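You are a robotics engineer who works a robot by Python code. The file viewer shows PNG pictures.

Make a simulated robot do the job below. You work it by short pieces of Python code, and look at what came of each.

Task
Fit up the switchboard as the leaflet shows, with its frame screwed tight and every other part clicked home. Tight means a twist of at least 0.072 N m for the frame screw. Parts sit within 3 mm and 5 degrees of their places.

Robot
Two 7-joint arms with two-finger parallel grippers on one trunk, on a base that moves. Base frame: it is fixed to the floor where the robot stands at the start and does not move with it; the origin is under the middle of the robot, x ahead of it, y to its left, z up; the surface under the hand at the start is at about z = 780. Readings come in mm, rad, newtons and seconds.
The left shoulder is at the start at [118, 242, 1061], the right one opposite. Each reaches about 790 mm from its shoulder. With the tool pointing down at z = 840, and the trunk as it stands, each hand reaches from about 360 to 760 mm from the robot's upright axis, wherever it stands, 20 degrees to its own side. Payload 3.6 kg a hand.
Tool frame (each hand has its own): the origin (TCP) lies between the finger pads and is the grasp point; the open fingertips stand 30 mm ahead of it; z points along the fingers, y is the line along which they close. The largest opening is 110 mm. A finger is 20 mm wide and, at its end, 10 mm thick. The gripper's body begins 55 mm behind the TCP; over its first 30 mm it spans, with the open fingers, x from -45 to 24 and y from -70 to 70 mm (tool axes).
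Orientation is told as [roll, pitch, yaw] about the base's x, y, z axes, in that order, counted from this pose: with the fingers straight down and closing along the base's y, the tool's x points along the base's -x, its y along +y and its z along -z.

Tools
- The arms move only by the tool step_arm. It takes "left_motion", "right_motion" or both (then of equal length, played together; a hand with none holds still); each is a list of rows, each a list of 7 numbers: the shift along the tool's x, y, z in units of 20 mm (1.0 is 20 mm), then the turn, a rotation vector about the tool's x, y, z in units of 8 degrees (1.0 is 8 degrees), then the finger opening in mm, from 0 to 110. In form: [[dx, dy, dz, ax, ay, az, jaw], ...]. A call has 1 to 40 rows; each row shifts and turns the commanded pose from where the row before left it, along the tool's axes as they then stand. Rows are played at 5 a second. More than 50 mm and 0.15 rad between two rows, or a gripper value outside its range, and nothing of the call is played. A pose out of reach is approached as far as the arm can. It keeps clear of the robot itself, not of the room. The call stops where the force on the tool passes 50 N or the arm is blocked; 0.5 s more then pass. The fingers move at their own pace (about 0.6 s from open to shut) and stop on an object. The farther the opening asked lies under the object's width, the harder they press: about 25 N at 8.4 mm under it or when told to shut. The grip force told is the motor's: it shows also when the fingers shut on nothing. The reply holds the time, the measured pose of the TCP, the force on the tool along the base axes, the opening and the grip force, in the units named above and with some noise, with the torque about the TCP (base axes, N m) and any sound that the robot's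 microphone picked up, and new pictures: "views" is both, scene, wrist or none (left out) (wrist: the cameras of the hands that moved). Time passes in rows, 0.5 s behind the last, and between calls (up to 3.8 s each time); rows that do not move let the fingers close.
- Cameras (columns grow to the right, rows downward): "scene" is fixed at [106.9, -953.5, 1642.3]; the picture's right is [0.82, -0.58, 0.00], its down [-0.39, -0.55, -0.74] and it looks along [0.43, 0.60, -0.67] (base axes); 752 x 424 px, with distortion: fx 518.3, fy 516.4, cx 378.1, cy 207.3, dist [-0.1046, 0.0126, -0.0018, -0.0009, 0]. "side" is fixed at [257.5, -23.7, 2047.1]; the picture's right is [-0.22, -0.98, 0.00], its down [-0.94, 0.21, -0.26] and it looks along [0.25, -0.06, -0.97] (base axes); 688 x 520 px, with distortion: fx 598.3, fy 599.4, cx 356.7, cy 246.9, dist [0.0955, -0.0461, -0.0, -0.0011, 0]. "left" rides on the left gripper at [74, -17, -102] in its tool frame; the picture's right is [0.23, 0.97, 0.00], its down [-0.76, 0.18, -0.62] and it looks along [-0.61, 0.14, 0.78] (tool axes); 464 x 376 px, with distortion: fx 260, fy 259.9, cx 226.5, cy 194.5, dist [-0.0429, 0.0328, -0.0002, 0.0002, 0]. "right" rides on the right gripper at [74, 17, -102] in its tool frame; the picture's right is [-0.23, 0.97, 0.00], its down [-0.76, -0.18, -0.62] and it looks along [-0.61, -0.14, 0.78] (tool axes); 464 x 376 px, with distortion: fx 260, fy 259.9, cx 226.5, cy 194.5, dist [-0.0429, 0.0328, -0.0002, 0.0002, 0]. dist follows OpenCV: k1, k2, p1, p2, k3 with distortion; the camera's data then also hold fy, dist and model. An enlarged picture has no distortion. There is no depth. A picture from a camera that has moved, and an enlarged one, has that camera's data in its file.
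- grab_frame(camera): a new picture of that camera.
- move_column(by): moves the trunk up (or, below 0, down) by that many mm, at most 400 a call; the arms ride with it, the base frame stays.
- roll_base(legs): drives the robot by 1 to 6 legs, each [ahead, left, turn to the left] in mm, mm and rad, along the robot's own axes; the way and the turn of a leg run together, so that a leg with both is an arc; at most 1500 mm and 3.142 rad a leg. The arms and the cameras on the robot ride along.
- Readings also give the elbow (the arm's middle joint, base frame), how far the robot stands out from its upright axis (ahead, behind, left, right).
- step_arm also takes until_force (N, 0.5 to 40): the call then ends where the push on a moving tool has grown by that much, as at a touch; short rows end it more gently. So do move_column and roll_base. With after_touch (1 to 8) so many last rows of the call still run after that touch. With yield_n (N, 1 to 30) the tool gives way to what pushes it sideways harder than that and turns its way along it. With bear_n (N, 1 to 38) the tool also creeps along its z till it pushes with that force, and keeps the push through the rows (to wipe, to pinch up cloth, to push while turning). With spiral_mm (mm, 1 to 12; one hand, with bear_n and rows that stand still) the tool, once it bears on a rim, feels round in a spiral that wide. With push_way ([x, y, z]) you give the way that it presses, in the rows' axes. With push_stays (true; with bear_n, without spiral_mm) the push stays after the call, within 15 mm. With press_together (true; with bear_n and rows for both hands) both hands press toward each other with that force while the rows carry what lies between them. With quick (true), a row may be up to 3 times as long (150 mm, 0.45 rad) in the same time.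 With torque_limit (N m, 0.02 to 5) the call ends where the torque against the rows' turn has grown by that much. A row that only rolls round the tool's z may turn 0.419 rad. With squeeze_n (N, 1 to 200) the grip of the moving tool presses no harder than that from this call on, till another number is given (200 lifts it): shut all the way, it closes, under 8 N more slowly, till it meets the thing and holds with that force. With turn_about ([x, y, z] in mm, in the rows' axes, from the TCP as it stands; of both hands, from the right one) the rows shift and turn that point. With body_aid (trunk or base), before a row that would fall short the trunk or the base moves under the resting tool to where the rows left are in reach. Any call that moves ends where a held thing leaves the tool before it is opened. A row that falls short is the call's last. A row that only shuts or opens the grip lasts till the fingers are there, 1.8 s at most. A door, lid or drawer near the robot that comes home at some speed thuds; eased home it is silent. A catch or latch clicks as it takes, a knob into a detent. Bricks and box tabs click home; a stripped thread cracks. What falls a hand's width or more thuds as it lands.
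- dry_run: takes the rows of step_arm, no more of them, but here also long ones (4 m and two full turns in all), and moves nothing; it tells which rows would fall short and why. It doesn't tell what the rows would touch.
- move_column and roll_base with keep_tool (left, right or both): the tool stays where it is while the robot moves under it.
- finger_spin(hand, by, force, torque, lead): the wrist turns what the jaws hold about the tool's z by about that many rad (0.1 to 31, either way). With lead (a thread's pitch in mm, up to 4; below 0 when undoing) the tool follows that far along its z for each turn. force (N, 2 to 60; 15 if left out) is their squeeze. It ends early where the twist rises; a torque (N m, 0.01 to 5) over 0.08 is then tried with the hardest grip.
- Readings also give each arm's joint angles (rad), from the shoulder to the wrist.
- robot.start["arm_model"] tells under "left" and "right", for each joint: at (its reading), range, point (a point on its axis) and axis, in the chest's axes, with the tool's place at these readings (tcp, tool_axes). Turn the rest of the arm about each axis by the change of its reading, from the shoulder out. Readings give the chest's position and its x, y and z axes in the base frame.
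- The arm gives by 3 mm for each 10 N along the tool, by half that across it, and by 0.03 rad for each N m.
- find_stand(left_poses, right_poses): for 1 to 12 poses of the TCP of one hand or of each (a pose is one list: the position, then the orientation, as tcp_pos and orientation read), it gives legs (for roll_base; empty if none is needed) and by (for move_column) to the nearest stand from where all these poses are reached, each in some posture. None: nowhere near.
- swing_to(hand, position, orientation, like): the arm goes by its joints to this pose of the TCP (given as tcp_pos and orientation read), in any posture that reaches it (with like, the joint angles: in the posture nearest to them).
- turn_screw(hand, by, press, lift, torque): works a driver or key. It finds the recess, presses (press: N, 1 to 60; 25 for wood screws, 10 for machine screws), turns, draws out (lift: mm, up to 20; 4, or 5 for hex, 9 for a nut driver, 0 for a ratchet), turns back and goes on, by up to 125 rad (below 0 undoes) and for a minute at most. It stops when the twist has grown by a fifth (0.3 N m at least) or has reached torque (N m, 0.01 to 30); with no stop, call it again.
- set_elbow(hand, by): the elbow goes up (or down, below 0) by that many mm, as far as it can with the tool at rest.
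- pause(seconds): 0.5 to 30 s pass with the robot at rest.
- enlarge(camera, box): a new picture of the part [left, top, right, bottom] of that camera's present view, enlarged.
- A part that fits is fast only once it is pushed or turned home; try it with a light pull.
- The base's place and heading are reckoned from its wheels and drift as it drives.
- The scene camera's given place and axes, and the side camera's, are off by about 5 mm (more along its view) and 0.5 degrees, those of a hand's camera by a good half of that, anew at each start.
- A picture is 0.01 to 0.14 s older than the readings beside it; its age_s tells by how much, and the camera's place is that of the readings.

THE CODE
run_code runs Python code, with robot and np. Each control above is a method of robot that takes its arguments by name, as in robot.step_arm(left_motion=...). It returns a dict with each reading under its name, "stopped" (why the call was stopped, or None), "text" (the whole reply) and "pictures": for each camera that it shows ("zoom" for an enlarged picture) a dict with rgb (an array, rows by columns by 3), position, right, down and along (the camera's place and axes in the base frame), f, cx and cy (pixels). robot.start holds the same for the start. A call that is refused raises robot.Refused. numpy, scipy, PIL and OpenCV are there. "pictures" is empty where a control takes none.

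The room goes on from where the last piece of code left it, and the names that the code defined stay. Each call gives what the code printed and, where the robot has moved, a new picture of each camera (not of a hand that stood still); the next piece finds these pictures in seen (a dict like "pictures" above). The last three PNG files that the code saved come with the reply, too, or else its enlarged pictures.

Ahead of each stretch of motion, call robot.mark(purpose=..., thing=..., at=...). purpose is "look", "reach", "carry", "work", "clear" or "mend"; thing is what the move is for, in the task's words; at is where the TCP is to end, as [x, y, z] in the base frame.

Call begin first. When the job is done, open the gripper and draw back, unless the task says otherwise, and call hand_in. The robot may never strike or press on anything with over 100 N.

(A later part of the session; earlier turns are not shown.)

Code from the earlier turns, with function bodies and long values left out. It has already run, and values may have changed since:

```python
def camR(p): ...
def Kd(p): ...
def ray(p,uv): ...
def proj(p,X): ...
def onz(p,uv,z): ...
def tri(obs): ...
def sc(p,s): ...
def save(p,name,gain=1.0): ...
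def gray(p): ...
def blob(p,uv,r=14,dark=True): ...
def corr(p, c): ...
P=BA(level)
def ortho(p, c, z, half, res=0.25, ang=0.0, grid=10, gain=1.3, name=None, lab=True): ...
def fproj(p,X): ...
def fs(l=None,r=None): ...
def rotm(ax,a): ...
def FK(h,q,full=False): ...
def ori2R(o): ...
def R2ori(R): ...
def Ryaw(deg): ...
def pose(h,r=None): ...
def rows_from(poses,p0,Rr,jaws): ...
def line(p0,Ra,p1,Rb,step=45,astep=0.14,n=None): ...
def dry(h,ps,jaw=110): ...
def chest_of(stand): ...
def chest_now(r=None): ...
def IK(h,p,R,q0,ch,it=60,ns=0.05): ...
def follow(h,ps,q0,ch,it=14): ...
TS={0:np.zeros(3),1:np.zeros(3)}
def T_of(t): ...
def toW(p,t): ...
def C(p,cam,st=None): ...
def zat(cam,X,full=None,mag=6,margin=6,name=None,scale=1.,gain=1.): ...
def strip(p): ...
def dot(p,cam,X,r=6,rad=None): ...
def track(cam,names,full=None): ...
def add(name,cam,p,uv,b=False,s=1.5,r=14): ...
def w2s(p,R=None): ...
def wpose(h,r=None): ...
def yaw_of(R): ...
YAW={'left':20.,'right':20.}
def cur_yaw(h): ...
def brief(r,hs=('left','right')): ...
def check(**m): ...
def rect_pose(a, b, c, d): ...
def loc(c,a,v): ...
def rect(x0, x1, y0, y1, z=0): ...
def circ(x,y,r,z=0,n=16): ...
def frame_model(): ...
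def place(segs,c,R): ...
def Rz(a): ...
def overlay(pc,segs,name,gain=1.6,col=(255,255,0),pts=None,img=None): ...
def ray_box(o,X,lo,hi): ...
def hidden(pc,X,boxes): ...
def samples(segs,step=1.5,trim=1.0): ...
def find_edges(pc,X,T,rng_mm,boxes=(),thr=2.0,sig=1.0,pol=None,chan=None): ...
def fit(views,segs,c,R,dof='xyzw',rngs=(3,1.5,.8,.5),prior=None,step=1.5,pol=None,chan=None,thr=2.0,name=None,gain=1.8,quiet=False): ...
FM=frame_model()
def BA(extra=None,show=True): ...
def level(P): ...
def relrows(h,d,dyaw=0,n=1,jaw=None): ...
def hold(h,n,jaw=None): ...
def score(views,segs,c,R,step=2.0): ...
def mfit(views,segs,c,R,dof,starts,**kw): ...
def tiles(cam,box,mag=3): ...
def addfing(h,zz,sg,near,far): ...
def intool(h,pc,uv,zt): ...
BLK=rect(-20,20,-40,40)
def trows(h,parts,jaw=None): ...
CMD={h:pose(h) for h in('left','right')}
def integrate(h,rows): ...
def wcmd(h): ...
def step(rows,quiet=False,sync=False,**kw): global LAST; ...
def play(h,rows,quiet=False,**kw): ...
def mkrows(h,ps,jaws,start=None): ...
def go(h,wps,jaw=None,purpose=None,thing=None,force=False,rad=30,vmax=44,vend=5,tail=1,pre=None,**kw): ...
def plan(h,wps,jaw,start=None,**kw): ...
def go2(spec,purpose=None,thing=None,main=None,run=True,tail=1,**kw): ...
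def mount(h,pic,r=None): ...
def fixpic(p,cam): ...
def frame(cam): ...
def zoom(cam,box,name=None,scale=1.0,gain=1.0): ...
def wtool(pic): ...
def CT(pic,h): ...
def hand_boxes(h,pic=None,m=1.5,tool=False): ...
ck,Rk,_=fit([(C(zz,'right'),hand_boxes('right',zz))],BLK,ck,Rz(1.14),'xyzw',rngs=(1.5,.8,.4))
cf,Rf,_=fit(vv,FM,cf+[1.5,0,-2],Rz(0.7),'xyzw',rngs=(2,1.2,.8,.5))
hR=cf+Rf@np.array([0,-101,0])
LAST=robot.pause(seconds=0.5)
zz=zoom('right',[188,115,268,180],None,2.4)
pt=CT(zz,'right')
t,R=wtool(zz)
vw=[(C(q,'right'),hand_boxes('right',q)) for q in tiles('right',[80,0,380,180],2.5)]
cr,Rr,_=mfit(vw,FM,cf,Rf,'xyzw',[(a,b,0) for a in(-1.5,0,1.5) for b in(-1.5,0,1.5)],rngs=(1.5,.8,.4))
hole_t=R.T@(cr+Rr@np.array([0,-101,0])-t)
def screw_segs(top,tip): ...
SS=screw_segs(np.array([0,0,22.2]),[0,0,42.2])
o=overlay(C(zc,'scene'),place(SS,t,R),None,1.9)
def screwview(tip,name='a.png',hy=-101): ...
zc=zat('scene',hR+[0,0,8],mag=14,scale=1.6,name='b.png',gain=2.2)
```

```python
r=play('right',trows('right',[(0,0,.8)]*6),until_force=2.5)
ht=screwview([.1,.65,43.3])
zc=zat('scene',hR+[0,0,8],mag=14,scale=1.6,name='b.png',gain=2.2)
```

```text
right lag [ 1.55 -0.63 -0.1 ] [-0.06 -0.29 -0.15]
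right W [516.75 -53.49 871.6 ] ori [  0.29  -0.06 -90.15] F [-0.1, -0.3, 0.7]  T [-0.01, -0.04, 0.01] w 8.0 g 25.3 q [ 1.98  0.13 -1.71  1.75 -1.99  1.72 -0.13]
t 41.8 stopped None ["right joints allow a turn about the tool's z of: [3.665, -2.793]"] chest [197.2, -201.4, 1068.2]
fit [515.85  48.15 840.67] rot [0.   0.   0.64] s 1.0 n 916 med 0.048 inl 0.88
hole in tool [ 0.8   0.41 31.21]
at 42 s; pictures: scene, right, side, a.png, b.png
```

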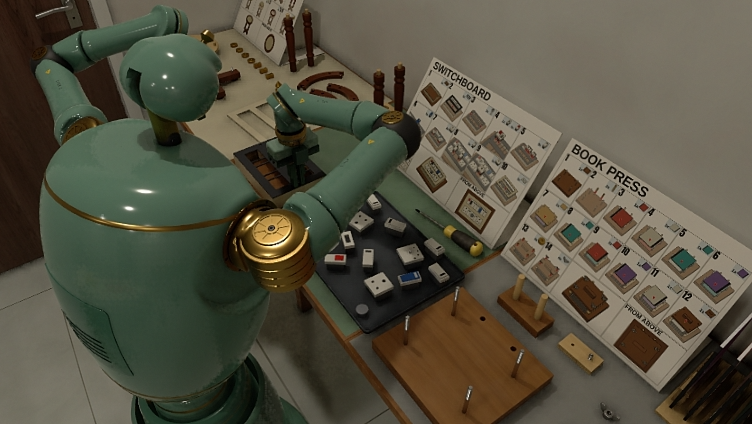

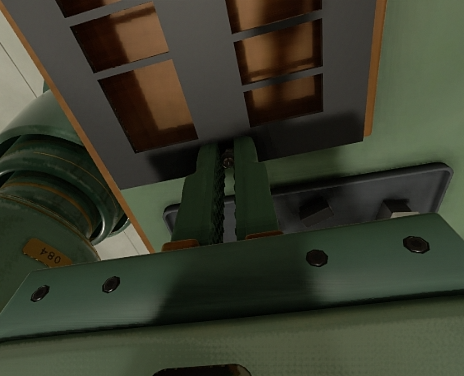

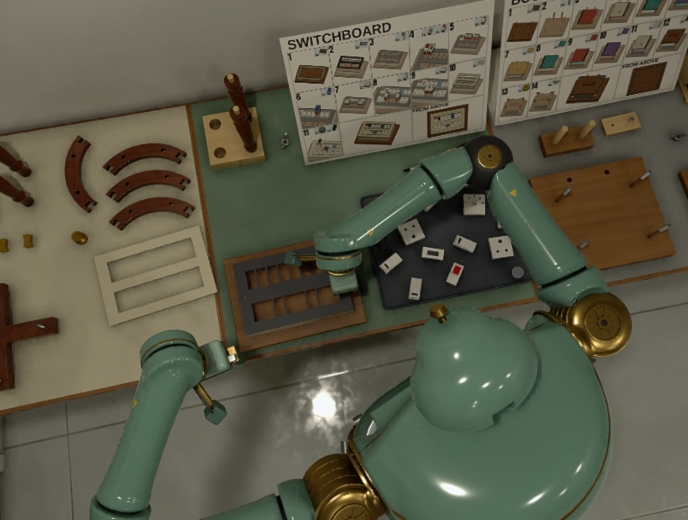

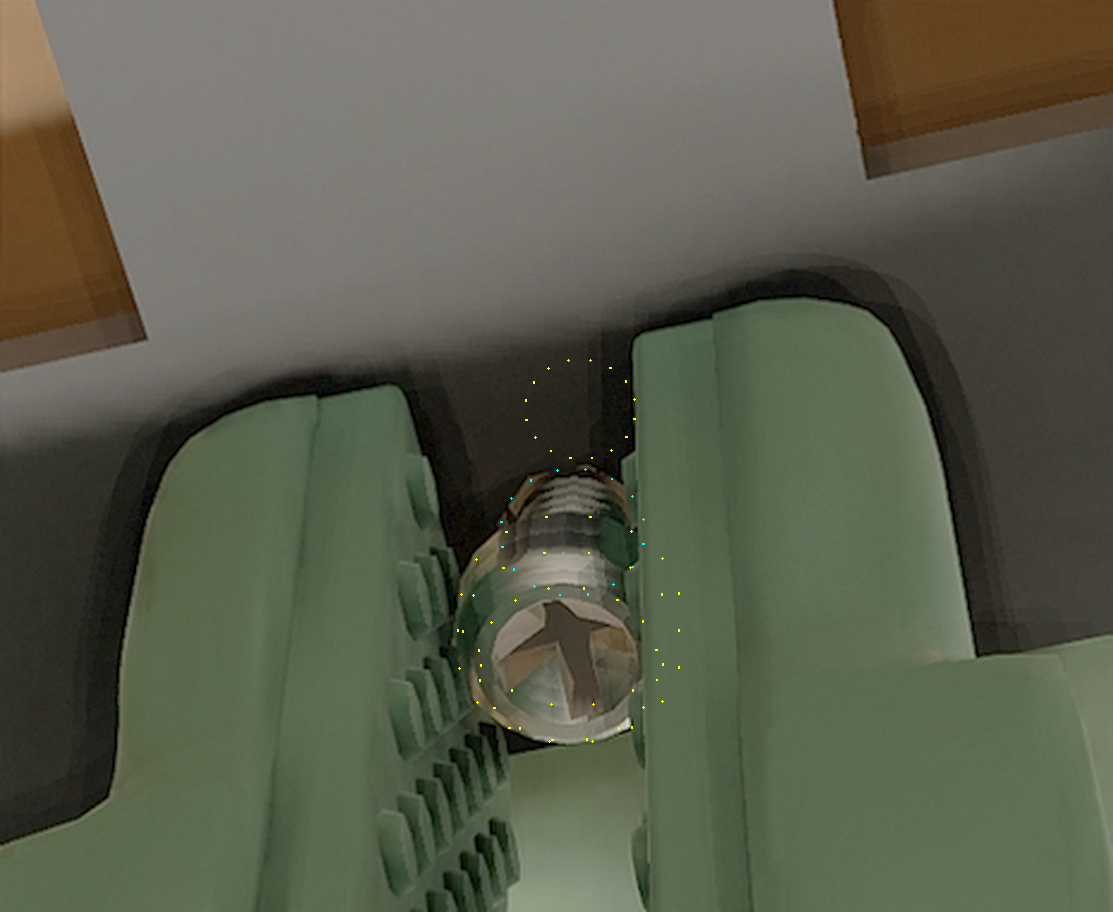

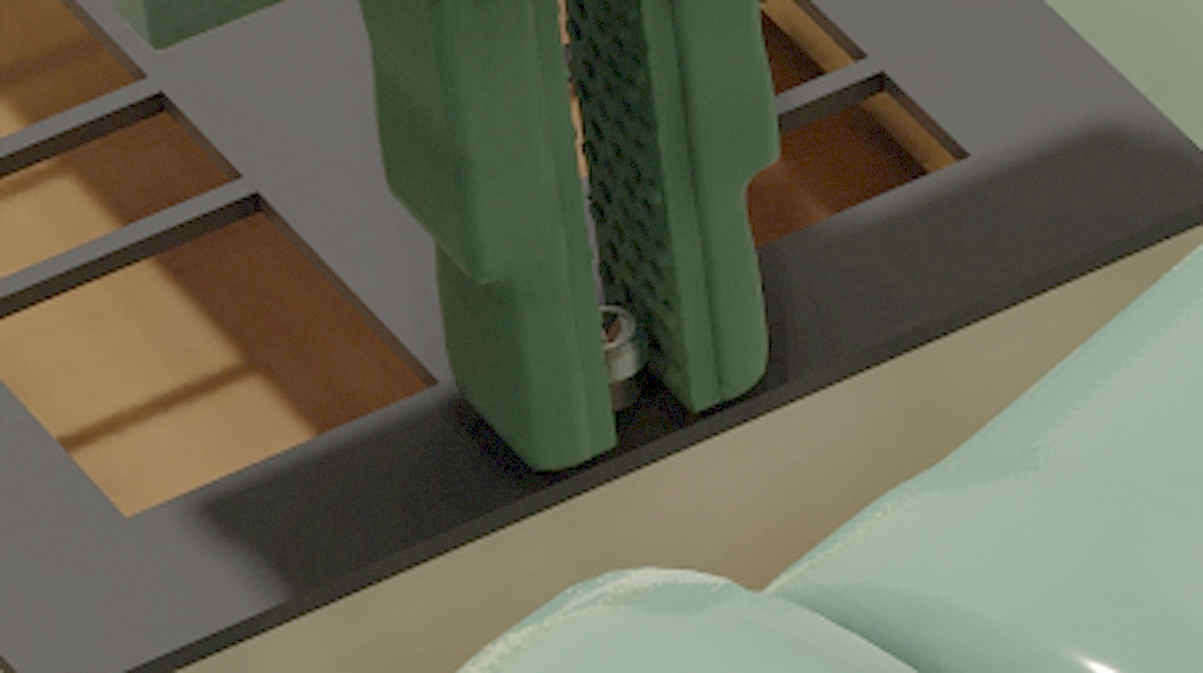

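```python
p,R=wcmd('right');s2=ck+Rk@np.array([0,-20,13.4])
robot.mark(purpose='clear',thing='frame screw',at=[float(v) for v in w2s(p+[0,0,20])])
r=play('right',hold('right',2,26))
zc=zat('scene',hR+[0,0,8],mag=14,scale=1.6,name='b.png',gain=2.2)
go('right',[(p+[0,0,25],None),(p+[20,-60,70],None),([s2[0]-8,s2[1]+20,942],-95),([s2[0],s2[1],846],-95)],26,'reach','frame screw',rad=45,vend=4,tail=2)
zz=zoom('right',[170,60,290,200],None,2.4);t,R=wtool(zz)
ck2,Rk2,_=fit([(C(zz,'right'),hand_boxes('right',zz))],BLK,ck,Rk,'xyzw',rngs=(3,1.5,.8,.4),name='a.png')
print('screw',R.T@(ck2+Rk2@np.array([0,-20,13.4])-t))
zc=zat('scene',hR+[0,0,4],mag=20,scale=1.6);overlay(C(zc,'scene'),place(circ(0,-101,3),cf,Rf),'c.png',2.2)
```

```text
right lag [2.15 0.87 1.2 ] [-0.06 -0.29 -0.15]
right W [517.35 -51.99 872.9 ] ori [  0.29  -0.06 -90.15] F [0.5, 0.3, 0.2] [0.09, 0.02, 0.19] T [-0.03, -0.04, 0.02] w 25.6 g 0.0 q [ 1.98  0.14 -1.71  1.76 -1.99  1.72 -0.13]
t 42.5 stopped None ["right joints allow a turn about the tool's z of: [3.665, -2.793]"] chest [197.1, -201.6, 1068.2]
rows 25
right lag [ 0.47 -2.02  1.8 ] [ 0.12  0.05 -0.19]
right W [ 732.52 -770.81  847.8 ] ori [ -0.06   0.11 -95.19] F [-0.1, -0.5, 0.7] [0.35, -0.03, 0.09] T [0.0, 0.01, -0.01] w 25.6 g 0.1 q [ 2.    1.52 -1.83  1.02 -2.06  1.79 -2.18]
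t 47.6 stopped None ["right joints allow a turn about the tool's z of: [5.061, -0.698]"] chest [197.1, -201.9, 1068.2]
fit [ 732.02 -748.7   792.72] rot [0.   0.   0.88] s 1.0 n 79 med 0.013 inl 1.0
screw [ 1.45 -0.04 41.84]
at 48 s; pictures: scene, right, side, b.png, a.png, c.png
```

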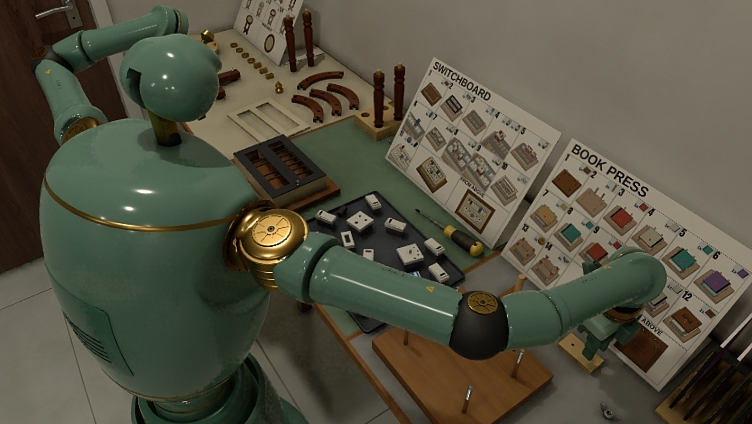

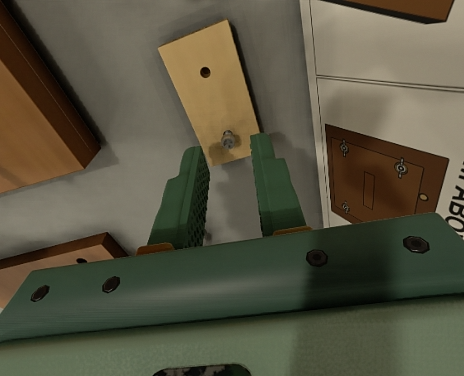

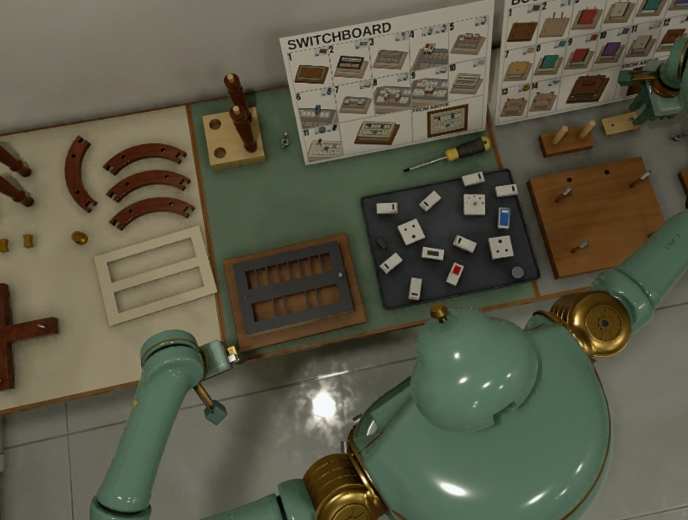

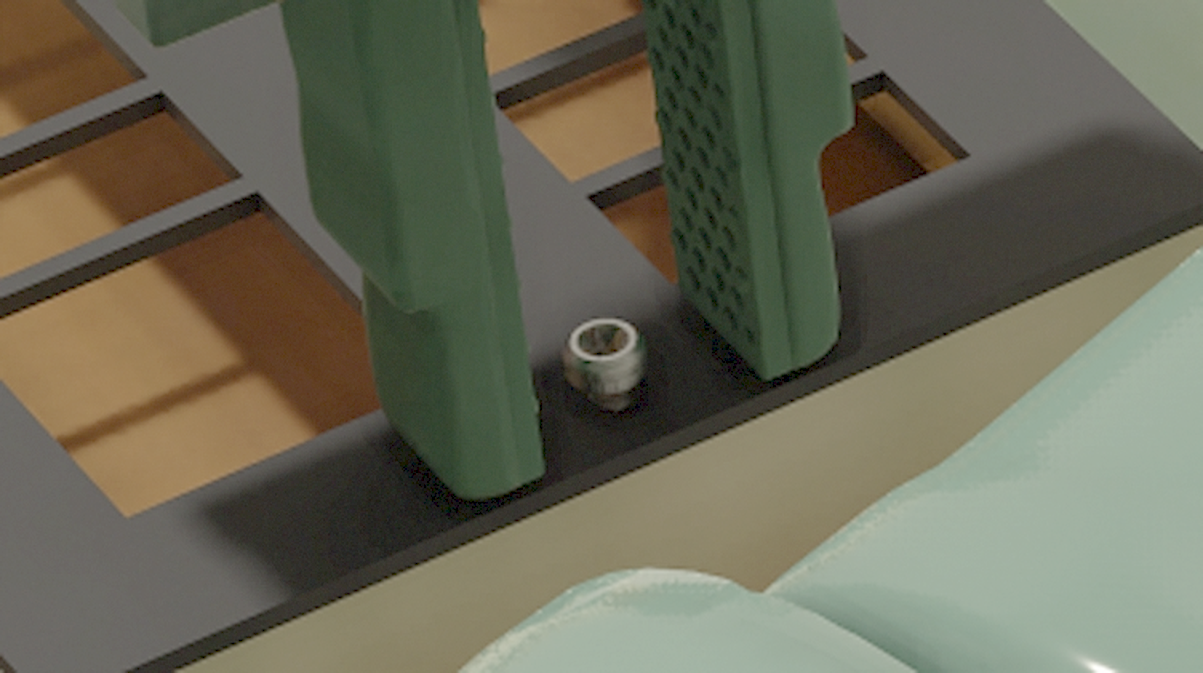

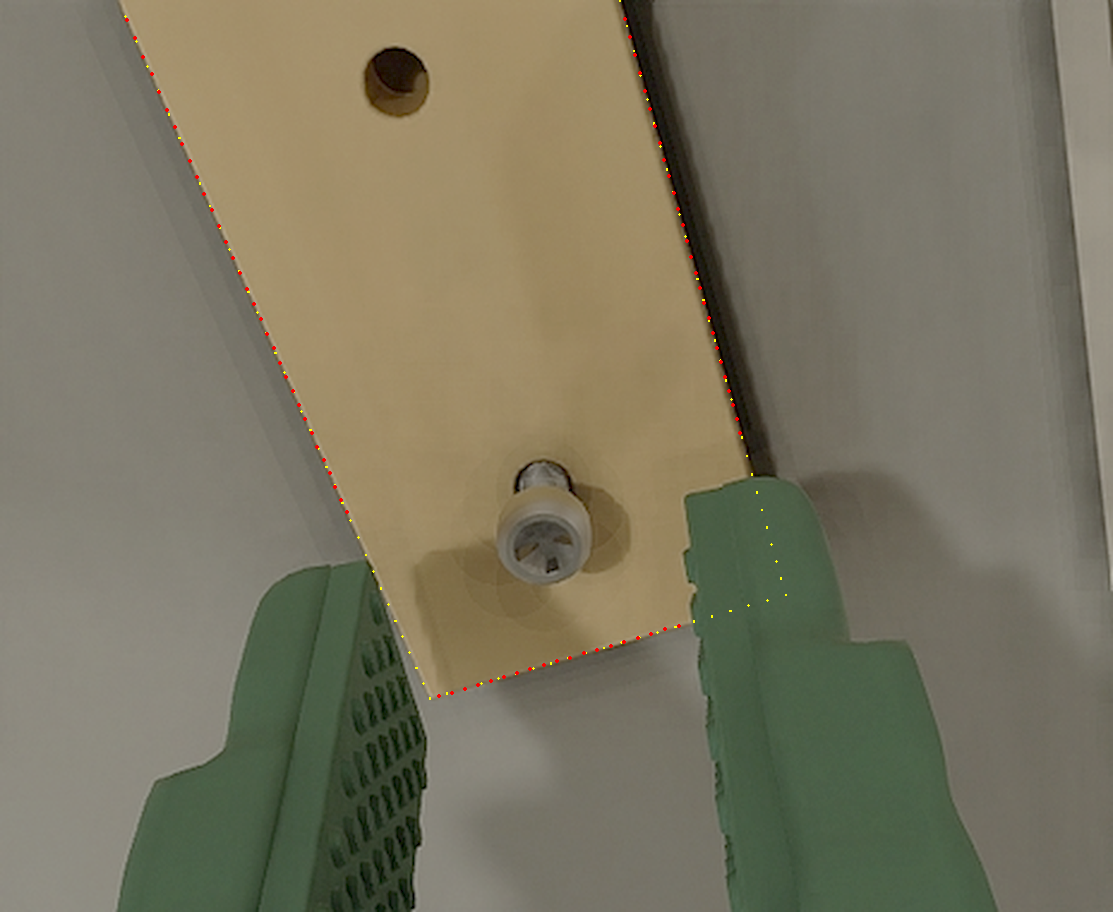

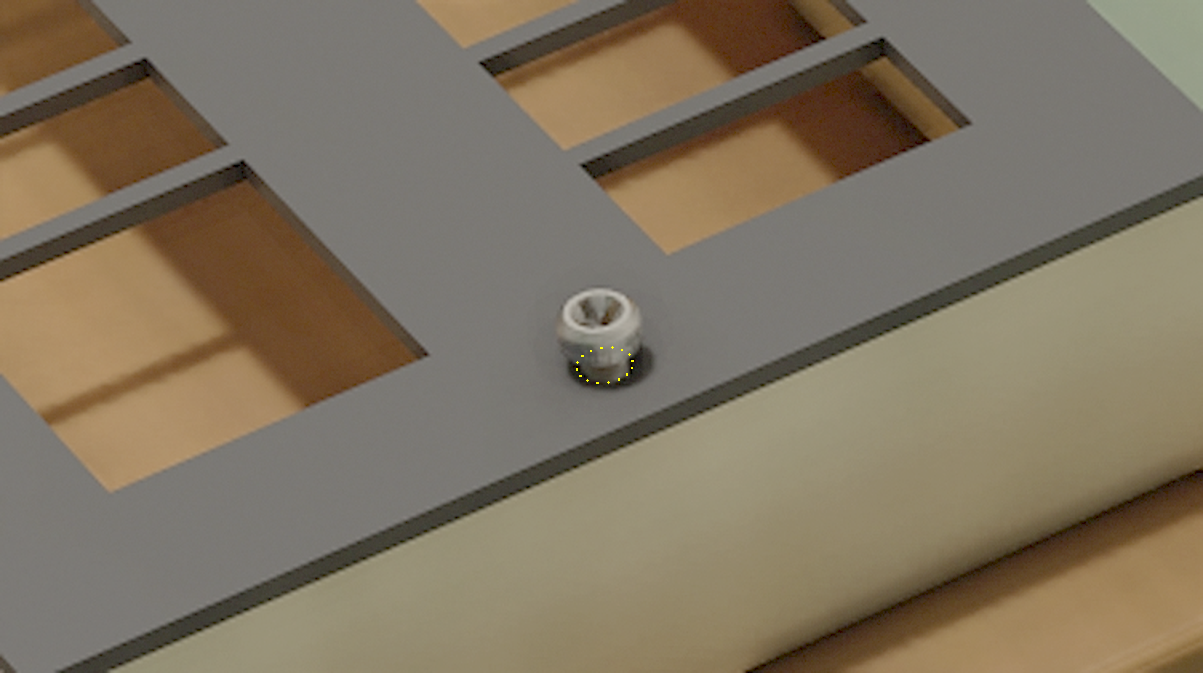

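```python
print(onz(CT(zz,'right'),[(543,546)],41.84))
r=play('right',trows('right',[(1.0,0,5),(.45,0,6),(0,0,4.5),(0,0,2.8)])+hold('right',1),until_force=4)
zz=zoom('right',[170,60,290,200],None,2.4);t,R=wtool(zz)
ck2,Rk2,_=fit([(C(zz,'right'),hand_boxes('right',zz))],BLK,ck2,Rk2,'xyzw',rngs=(3,1.5,.8,.4))
st=R.T@(ck2+Rk2@np.array([0,-20,13.4])-t);print('screw',st)
zz=zoom('right',[188,115,268,180],None,2.4);overlay(CT(zz,'right'),screw_segs(st,st+[0,0,13.4]),'a.png')
```

```text
[[ 1.56 -0.16 41.84]]
right lag [ 0.05 -0.77  0.2 ] [ 0.06 -0.01 -0.31]
right W [ 732.22 -768.11  827.9 ] ori [  0.     0.06 -95.31] F [-0.7, 1.0, 0.4]  T [-0.01, -0.03, 0.01] w 25.6 g 0.0 q [ 1.95  1.52 -1.85  1.03 -2.    1.71 -2.14]
t 48.9 stopped None ["right joints allow a turn about the tool's z of: [5.061, -0.873]"] chest [197.1, -201.9, 1068.2]
fit [ 731.85 -748.34  791.59] rot [0.   0.   0.87] s 1.0 n 72 med 0.008 inl 1.0
screw [-0.33  0.6  23.82]
at 49 s; pictures: scene, right, side, a.png
```

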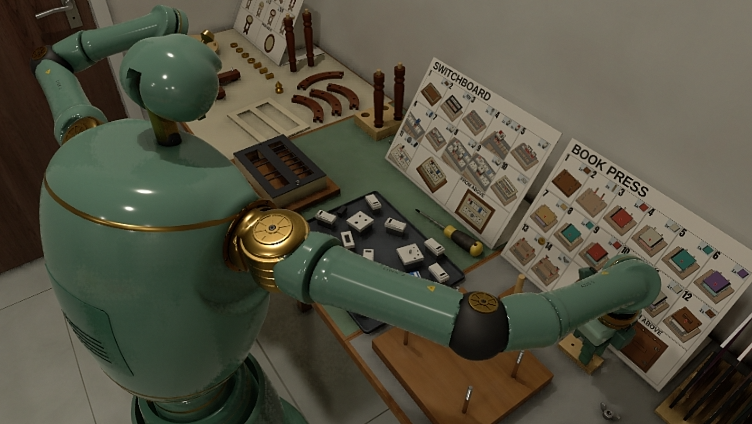

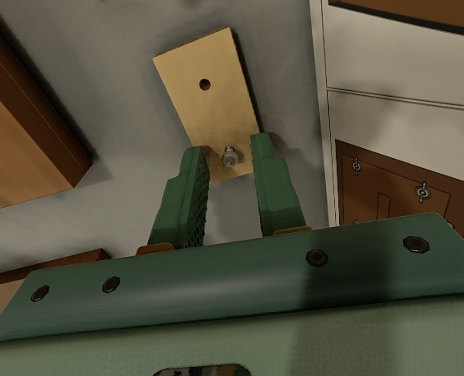

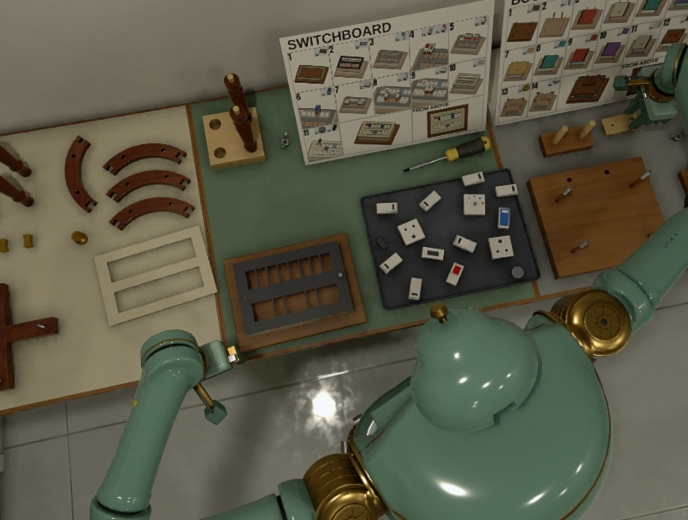

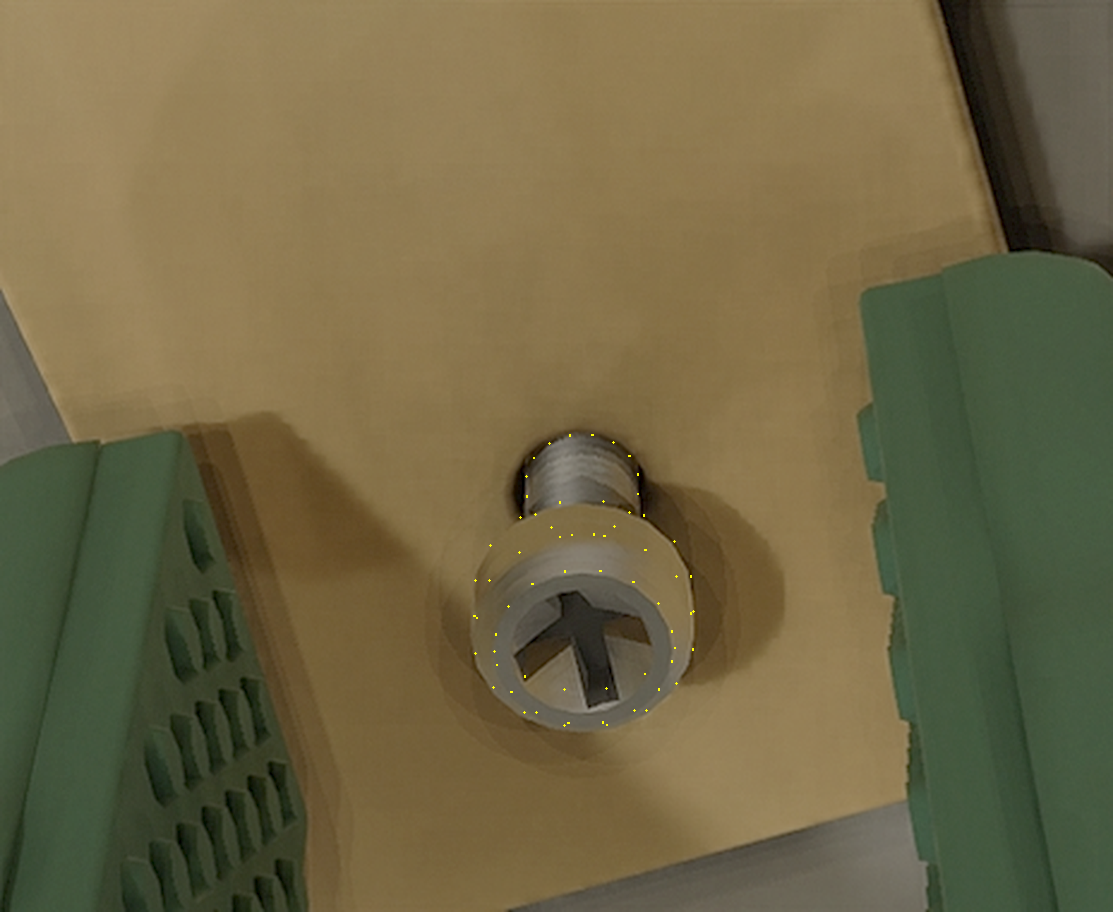

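```python
zd1=zoom('side',[395,125,500,185],None,1.6);zd2=zoom('scene',[405,195,495,265],None,1.5)
Pt=P['tip'];print(Pt)
ortho(C(zd1,'side'),[742,-345,797],797,(40,115),0.2,0,name='a.png')
save(zd2,'b.png',1.5)
for st in [(40,-20,10),(50,-30,15),(60,-60,15),(30,0,5),(70,-30,10)]:
    ch=chest_of(st);print('stand',st)
    q=np.array([2.0,0.5,-1.7,1.5,-2,1.75,-0.5]);T,A=FK('right',q);p0=ch[1]@T+ch[0];Ra=ch[1]@A
    for nm,p1,y in [('holeL',(514,149,870),-90),('slot1',(548,127,875),-90),('drv',(738,-360,812),-90),('knob',(437,-440,820),-90),('m1',(452,-197,835),-90),('m5',(668,-390,835),-180)]:
        ps=line(p0,Ra,p1,Ryaw(y));q,e,el=follow('right',ps,q,ch);p0,Ra=ps[-1];print('  R',nm,q,round(e,1),el.round())
    q=np.array(LAST['left_joint angles']);T,A=FK('left',q);p0=ch[1]@T+ch[0];Ra=ch[1]@A
    for nm,p1,y in [('scrR',(516,-52,1015),-30),('scrL',(514,149,1015),-30),('cover',(615,325,815),-85)]:
        ps=line(p0,Ra,p1,Ryaw(y));q,e,el=follow('left',ps,q,ch);p0,Ra=ps[-1];print('  L',nm,q,round(e,1),el.round())
```

```text
[ 731.56 -243.02  786.2 ]
stand (40, -20, 10)
  R holeL [ 1.98 -0.05 -1.73  1.41 -1.94  1.71 -0.48] 0.0 [ 499. -138. 1097.]
  R slot1 [ 2.    0.01 -1.75  1.38 -1.91  1.71 -0.58] 0.0 [ 504. -157. 1101.]
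  R drv [ 1.89  0.87 -1.89  1.02 -1.87  1.6  -1.75] 0.0 [ 460. -415. 1062.]
  R knob [ 1.82  1.94 -1.74  2.24 -2.2   1.69 -1.6 ] 0.0 [ 173. -547. 1059.]
  R m1 [ 1.76  1.16 -1.63  2.47 -2.28  1.83 -0.66] 0.0 [ 398. -481. 1046.]
  R m5 [ 1.77  1.18 -1.57  1.43 -2.15  1.8  -0.13] 0.0 [ 395. -483. 1049.]
  L scrR [ 2.22 -0.15 -1.54  1.3   2.61 -2.02  1.44] 0.0 [ 411.  216. 1173.]
  L scrL [ 2.2   0.45 -1.55  1.75  2.62 -2.08  1.33] 0.0 [ 371.  397. 1163.]
  L cover [ 1.56  0.62 -1.27  1.35  1.98 -2.01 -0.3 ] 0.0 [350. 441. 993.]
stand (50, -30, 15)
  R holeL [ 1.98  0.05 -1.72  1.53 -1.96  1.72 -0.37] 0.0 [ 529. -138. 1096.]
  R slot1 [ 2.    0.12 -1.74  1.51 -1.94  1.71 -0.47] 0.0 [ 534. -160. 1102.]
  R drv [ 1.92  1.08 -1.88  1.22 -1.93  1.6  -1.66] 0.0 [ 466. -438. 1064.]
  R knob [ 1.75  2.12 -1.71  2.3  -2.17  1.63 -1.6 ] 0.0 [ 172. -538. 1071.]
  R m1 [ 1.7   1.3  -1.58  2.51 -2.31  1.84 -0.61] 45.9 [ 415. -484. 1044.]
  R m5 [ 1.67  1.36 -1.47  1.57 -2.17  1.81 -0.09] 0.3 [ 399. -495. 1048.]
  L scrR [ 2.22 -0.23 -1.51  1.25  2.6  -2.03  1.4 ] 0.0 [ 399.  211. 1171.]
  L scrL [ 2.18  0.36 -1.53  1.7   2.61 -2.08  1.29] 0.0 [ 360.  390. 1162.]
  L cover [ 1.56  0.49 -1.26  1.26  1.96 -2.04 -0.34] 0.0 [345. 427. 989.]
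stand (60, -60, 15)
  R holeL [ 1.98 -0.05 -1.73  1.43 -1.95  1.72 -0.38] 0.0 [ 528. -138. 1096.]
  R slot1 [ 1.99  0.02 -1.74  1.42 -1.92  1.71 -0.47] 0.0 [ 536. -160. 1101.]
  R drv [ 1.93  1.07 -1.9   1.32 -1.94  1.59 -1.55] 0.0 [ 477. -467. 1066.]
  R knob [ 1.75  2.11 -1.72  2.41 -2.21  1.64 -1.49] 0.0 [ 185. -568. 1070.]
  R m1 [ 1.72  1.16 -1.61  2.51 -2.32  1.86 -0.47] 71.9 [ 457. -487. 1041.]
  R m5 [ 1.7   1.35 -1.51  1.67 -2.17  1.8   0.02] 12.9 [ 412. -523. 1049.]
  L scrR [ 2.24 -0.12 -1.53  1.4   2.61 -1.99  1.41] 0.0 [ 407.  215. 1178.]
  L scrL [ 2.2   0.46 -1.54  1.77  2.62 -2.08  1.25] 0.0 [ 353.  386. 1163.]
  L cover [ 1.57  0.56 -1.27  1.29  1.97 -2.02 -0.4 ] 0.0 [340. 415. 992.]
stand (30, 0, 5)
  R holeL [ 1.98 -0.13 -1.73  1.33 -1.93  1.72 -0.57] 0.0 [ 471. -135. 1096.]
  R slot1 [ 1.99 -0.07 -1.75  1.28 -1.9   1.72 -0.68] 0.0 [ 475. -151. 1100.]
  R drv [ 1.85  0.65 -1.88  0.72 -1.82  1.64 -1.92] 0.0 [ 453. -371. 1053.]
  R knob [ 1.89  1.76 -1.79  2.14 -2.2   1.72 -1.63] 0.0 [ 170. -542. 1054.]
  R m1 [ 1.81  1.07 -1.67  2.36 -2.24  1.8  -0.75] 0.0 [ 370. -473. 1051.]
  R m5 [ 1.81  1.   -1.64  1.25 -2.11  1.78 -0.21] 0.0 [ 388. -458. 1052.]
  L scrR [ 2.22 -0.09 -1.56  1.31  2.61 -2.02  1.48] 0.0 [ 423.  220. 1174.]
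  L scrL [ 2.22  0.52 -1.57  1.79  2.62 -2.07  1.38] 0.0 [ 386.  405. 1164.]
  L cover [ 1.56  0.73 -1.29  1.43  2.   -1.98 -0.25] 0.0 [359. 459. 997.]
stand (70, -30, 10)
  R holeL [ 1.98 -0.09 -1.72  1.47 -1.95  1.71 -0.38] 0.0 [ 526. -138. 1097.]
  R slot1 [ 2.   -0.01 -1.74  1.45 -1.92  1.71 -0.48] 0.0 [ 532. -160. 1103.]
  R drv [ 1.93  0.97 -1.9   1.25 -1.91  1.59 -1.61] 0.0 [ 471. -450. 1067.]
  R knob [ 1.79  2.02 -1.74  2.35 -2.21  1.68 -1.57] 0.0 [ 176. -554. 1063.]
  R m1 [ 1.74  1.14 -1.63  2.51 -2.31  1.85 -0.55] 49.7 [ 434. -486. 1043.]
  R m5 [ 1.74  1.26 -1.55  1.6  -2.17  1.8  -0.04] 0.9 [ 405. -508. 1049.]
  L scrR [ 2.25 -0.08 -1.54  1.47  2.61 -1.96  1.51] 0.0 [ 438.  226. 1183.]
  L scrL [ 2.23  0.53 -1.56  1.89  2.64 -2.04  1.37] 0.0 [ 386.  406. 1168.]
  L cover [ 1.56  0.73 -1.31  1.51  2.01 -1.99 -0.26] 0.0 [357. 456. 996.]
at 49 s; pictures: a.png, b.png
```

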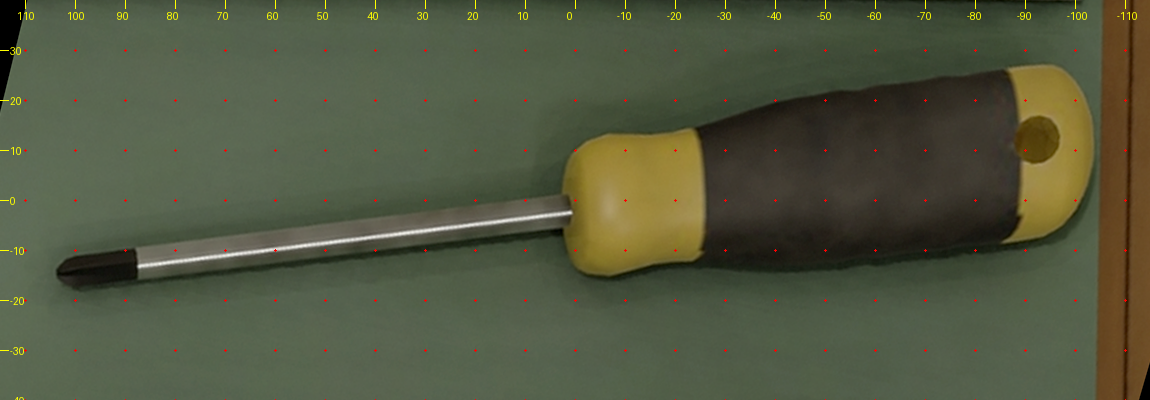

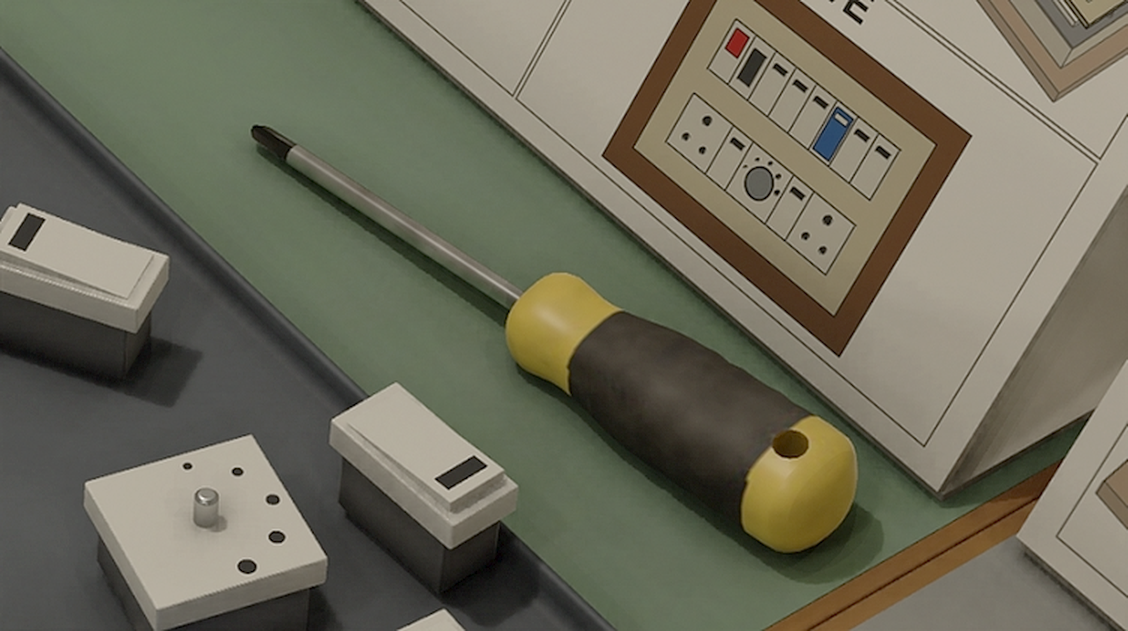

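```python
r=play('right',trows('right',[(-.3,.5,.3)])+hold('right',1)+hold('right',2,0))
assert 6<r['right_grip_width']<10
p,R=wcmd('right')
go('right',[(p+[0,0,30],None),(p+[-25,45,140],-92)],0,'carry','frame screw',rad=30,tail=0,vend=8)
old=LAST['robot x, y, heading'];oldp={h:pose(h) for h in CMD}
robot.mark(purpose='carry',thing='frame screw',at=[515,-610,968])
LAST=robot.roll_base(legs=[[-16,243,-0.217]]);print(LAST['robot x, y, heading'])
STAND=2;TS[2]=TS[1].copy()
for h in CMD: CMD[h]=pose(h);YAW[h]-=12.4
brief(LAST)
```

```text
right lag [0.58 0.17 1.  ] [-0.06  0.01 -0.31]
right W [ 733.23 -767.51  828.4 ] ori [  0.    -0.06 -95.31] F [0.1, -0.4, 1.7] [0.15, -0.14, 0.0] T [-0.01, 0.01, -0.03] w 8.0 g 24.9 q [ 1.95  1.51 -1.85  1.02 -1.99  1.7  -2.14]
t 50.1 stopped None ["right joints allow a turn about the tool's z of: [5.061, -0.873]"] chest [197.1, -201.8, 1068.2]
rows 7
right lag [ 1.48 -1.07  3.8 ] [-0.23 -0.11 -0.27]
right W [ 709.13 -723.75  971.2 ] ori [  0.11  -0.23 -92.27] F [-0.1, -0.9, -0.6]  T [-0.03, 0.02, 0.0] w 8.0 g 25.3 q [ 2.16  1.59 -1.55  1.31 -2.61  2.43 -2.41]
t 52.0 stopped None ["right joints allow a turn about the tool's z of: [5.411, -0.524]"] chest [197.1, -201.9, 1068.2]
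[32.1, -14.2, 0.143]
left W [ 391.15  363.02 1001.2 ] ori [ 0.46  0.06 -2.66] F [0.3, -0.2, -0.1]  T [-0.02, 0.04, 0.0] w 104.2 g 0.0 q [ 2.47  1.3  -1.8   2.19  2.71 -2.22  1.52]
right W [ 515.77 -624.29  970.  ] ori [  -0.06    0.34 -104.93] F [0.6, 0.4, -0.1]  T [-0.01, 0.01, -0.01] w 8.0 g 25.8 q [ 2.16  1.58 -1.55  1.29 -2.6   2.44 -2.42]
t 53.9 stopped None [] chest [129.5, -4.6, 1068.6]
at 54 s; pictures: scene, right, left, side
```

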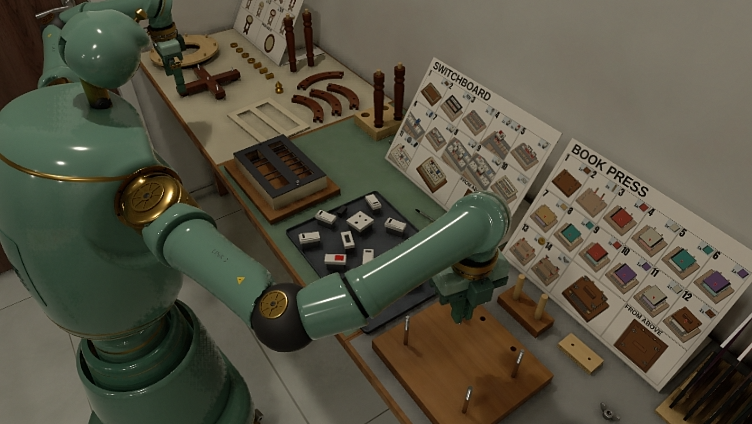

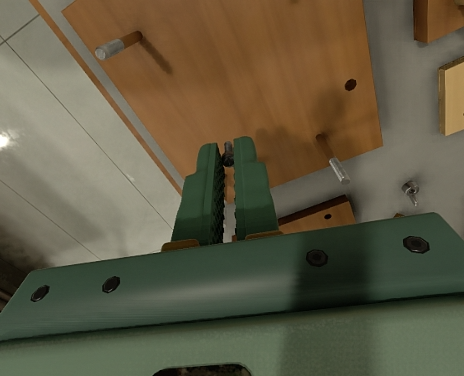

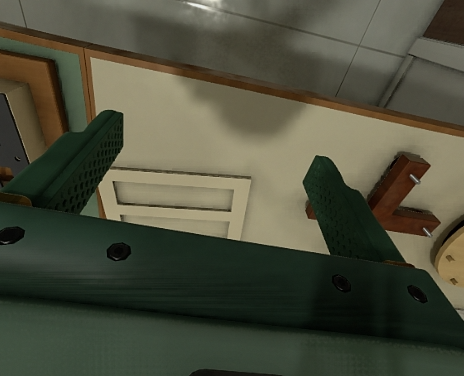

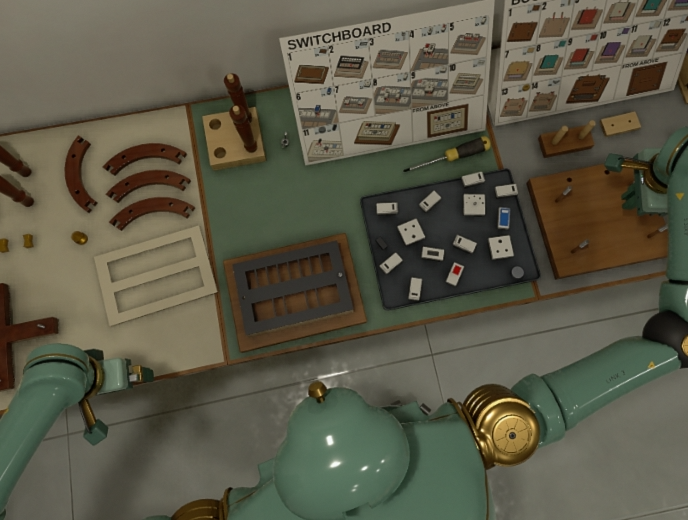

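```python
CC,CA=rect_pose(P['cFL'],P['cFR'],P['cNL'],P['cNR']);print(CC,CA)
zcv=zoom('side',[85,215,225,335],None,1.5)
ortho(C(zcv,'side'),CC,CC[2],(85,122),0.2,np.radians(CA),name='a.png',gain=1.2)
zlc=zoom('left',[90,140,270,260],None,2.6)
overlay(C(zlc,'left'),[(P['cNL'],P['cNR']),(P['cNL'],P['cFL']),(P['cNR'],P['cFR'])],'b.png',1.3)
zcs=zoom('scene',[220,92,320,150],'c.png',1.6,1.3)
```

```text
[617.37 328.55 787.34] 5.4756461742746945
at 54 s; pictures: a.png, b.png, c.png
```

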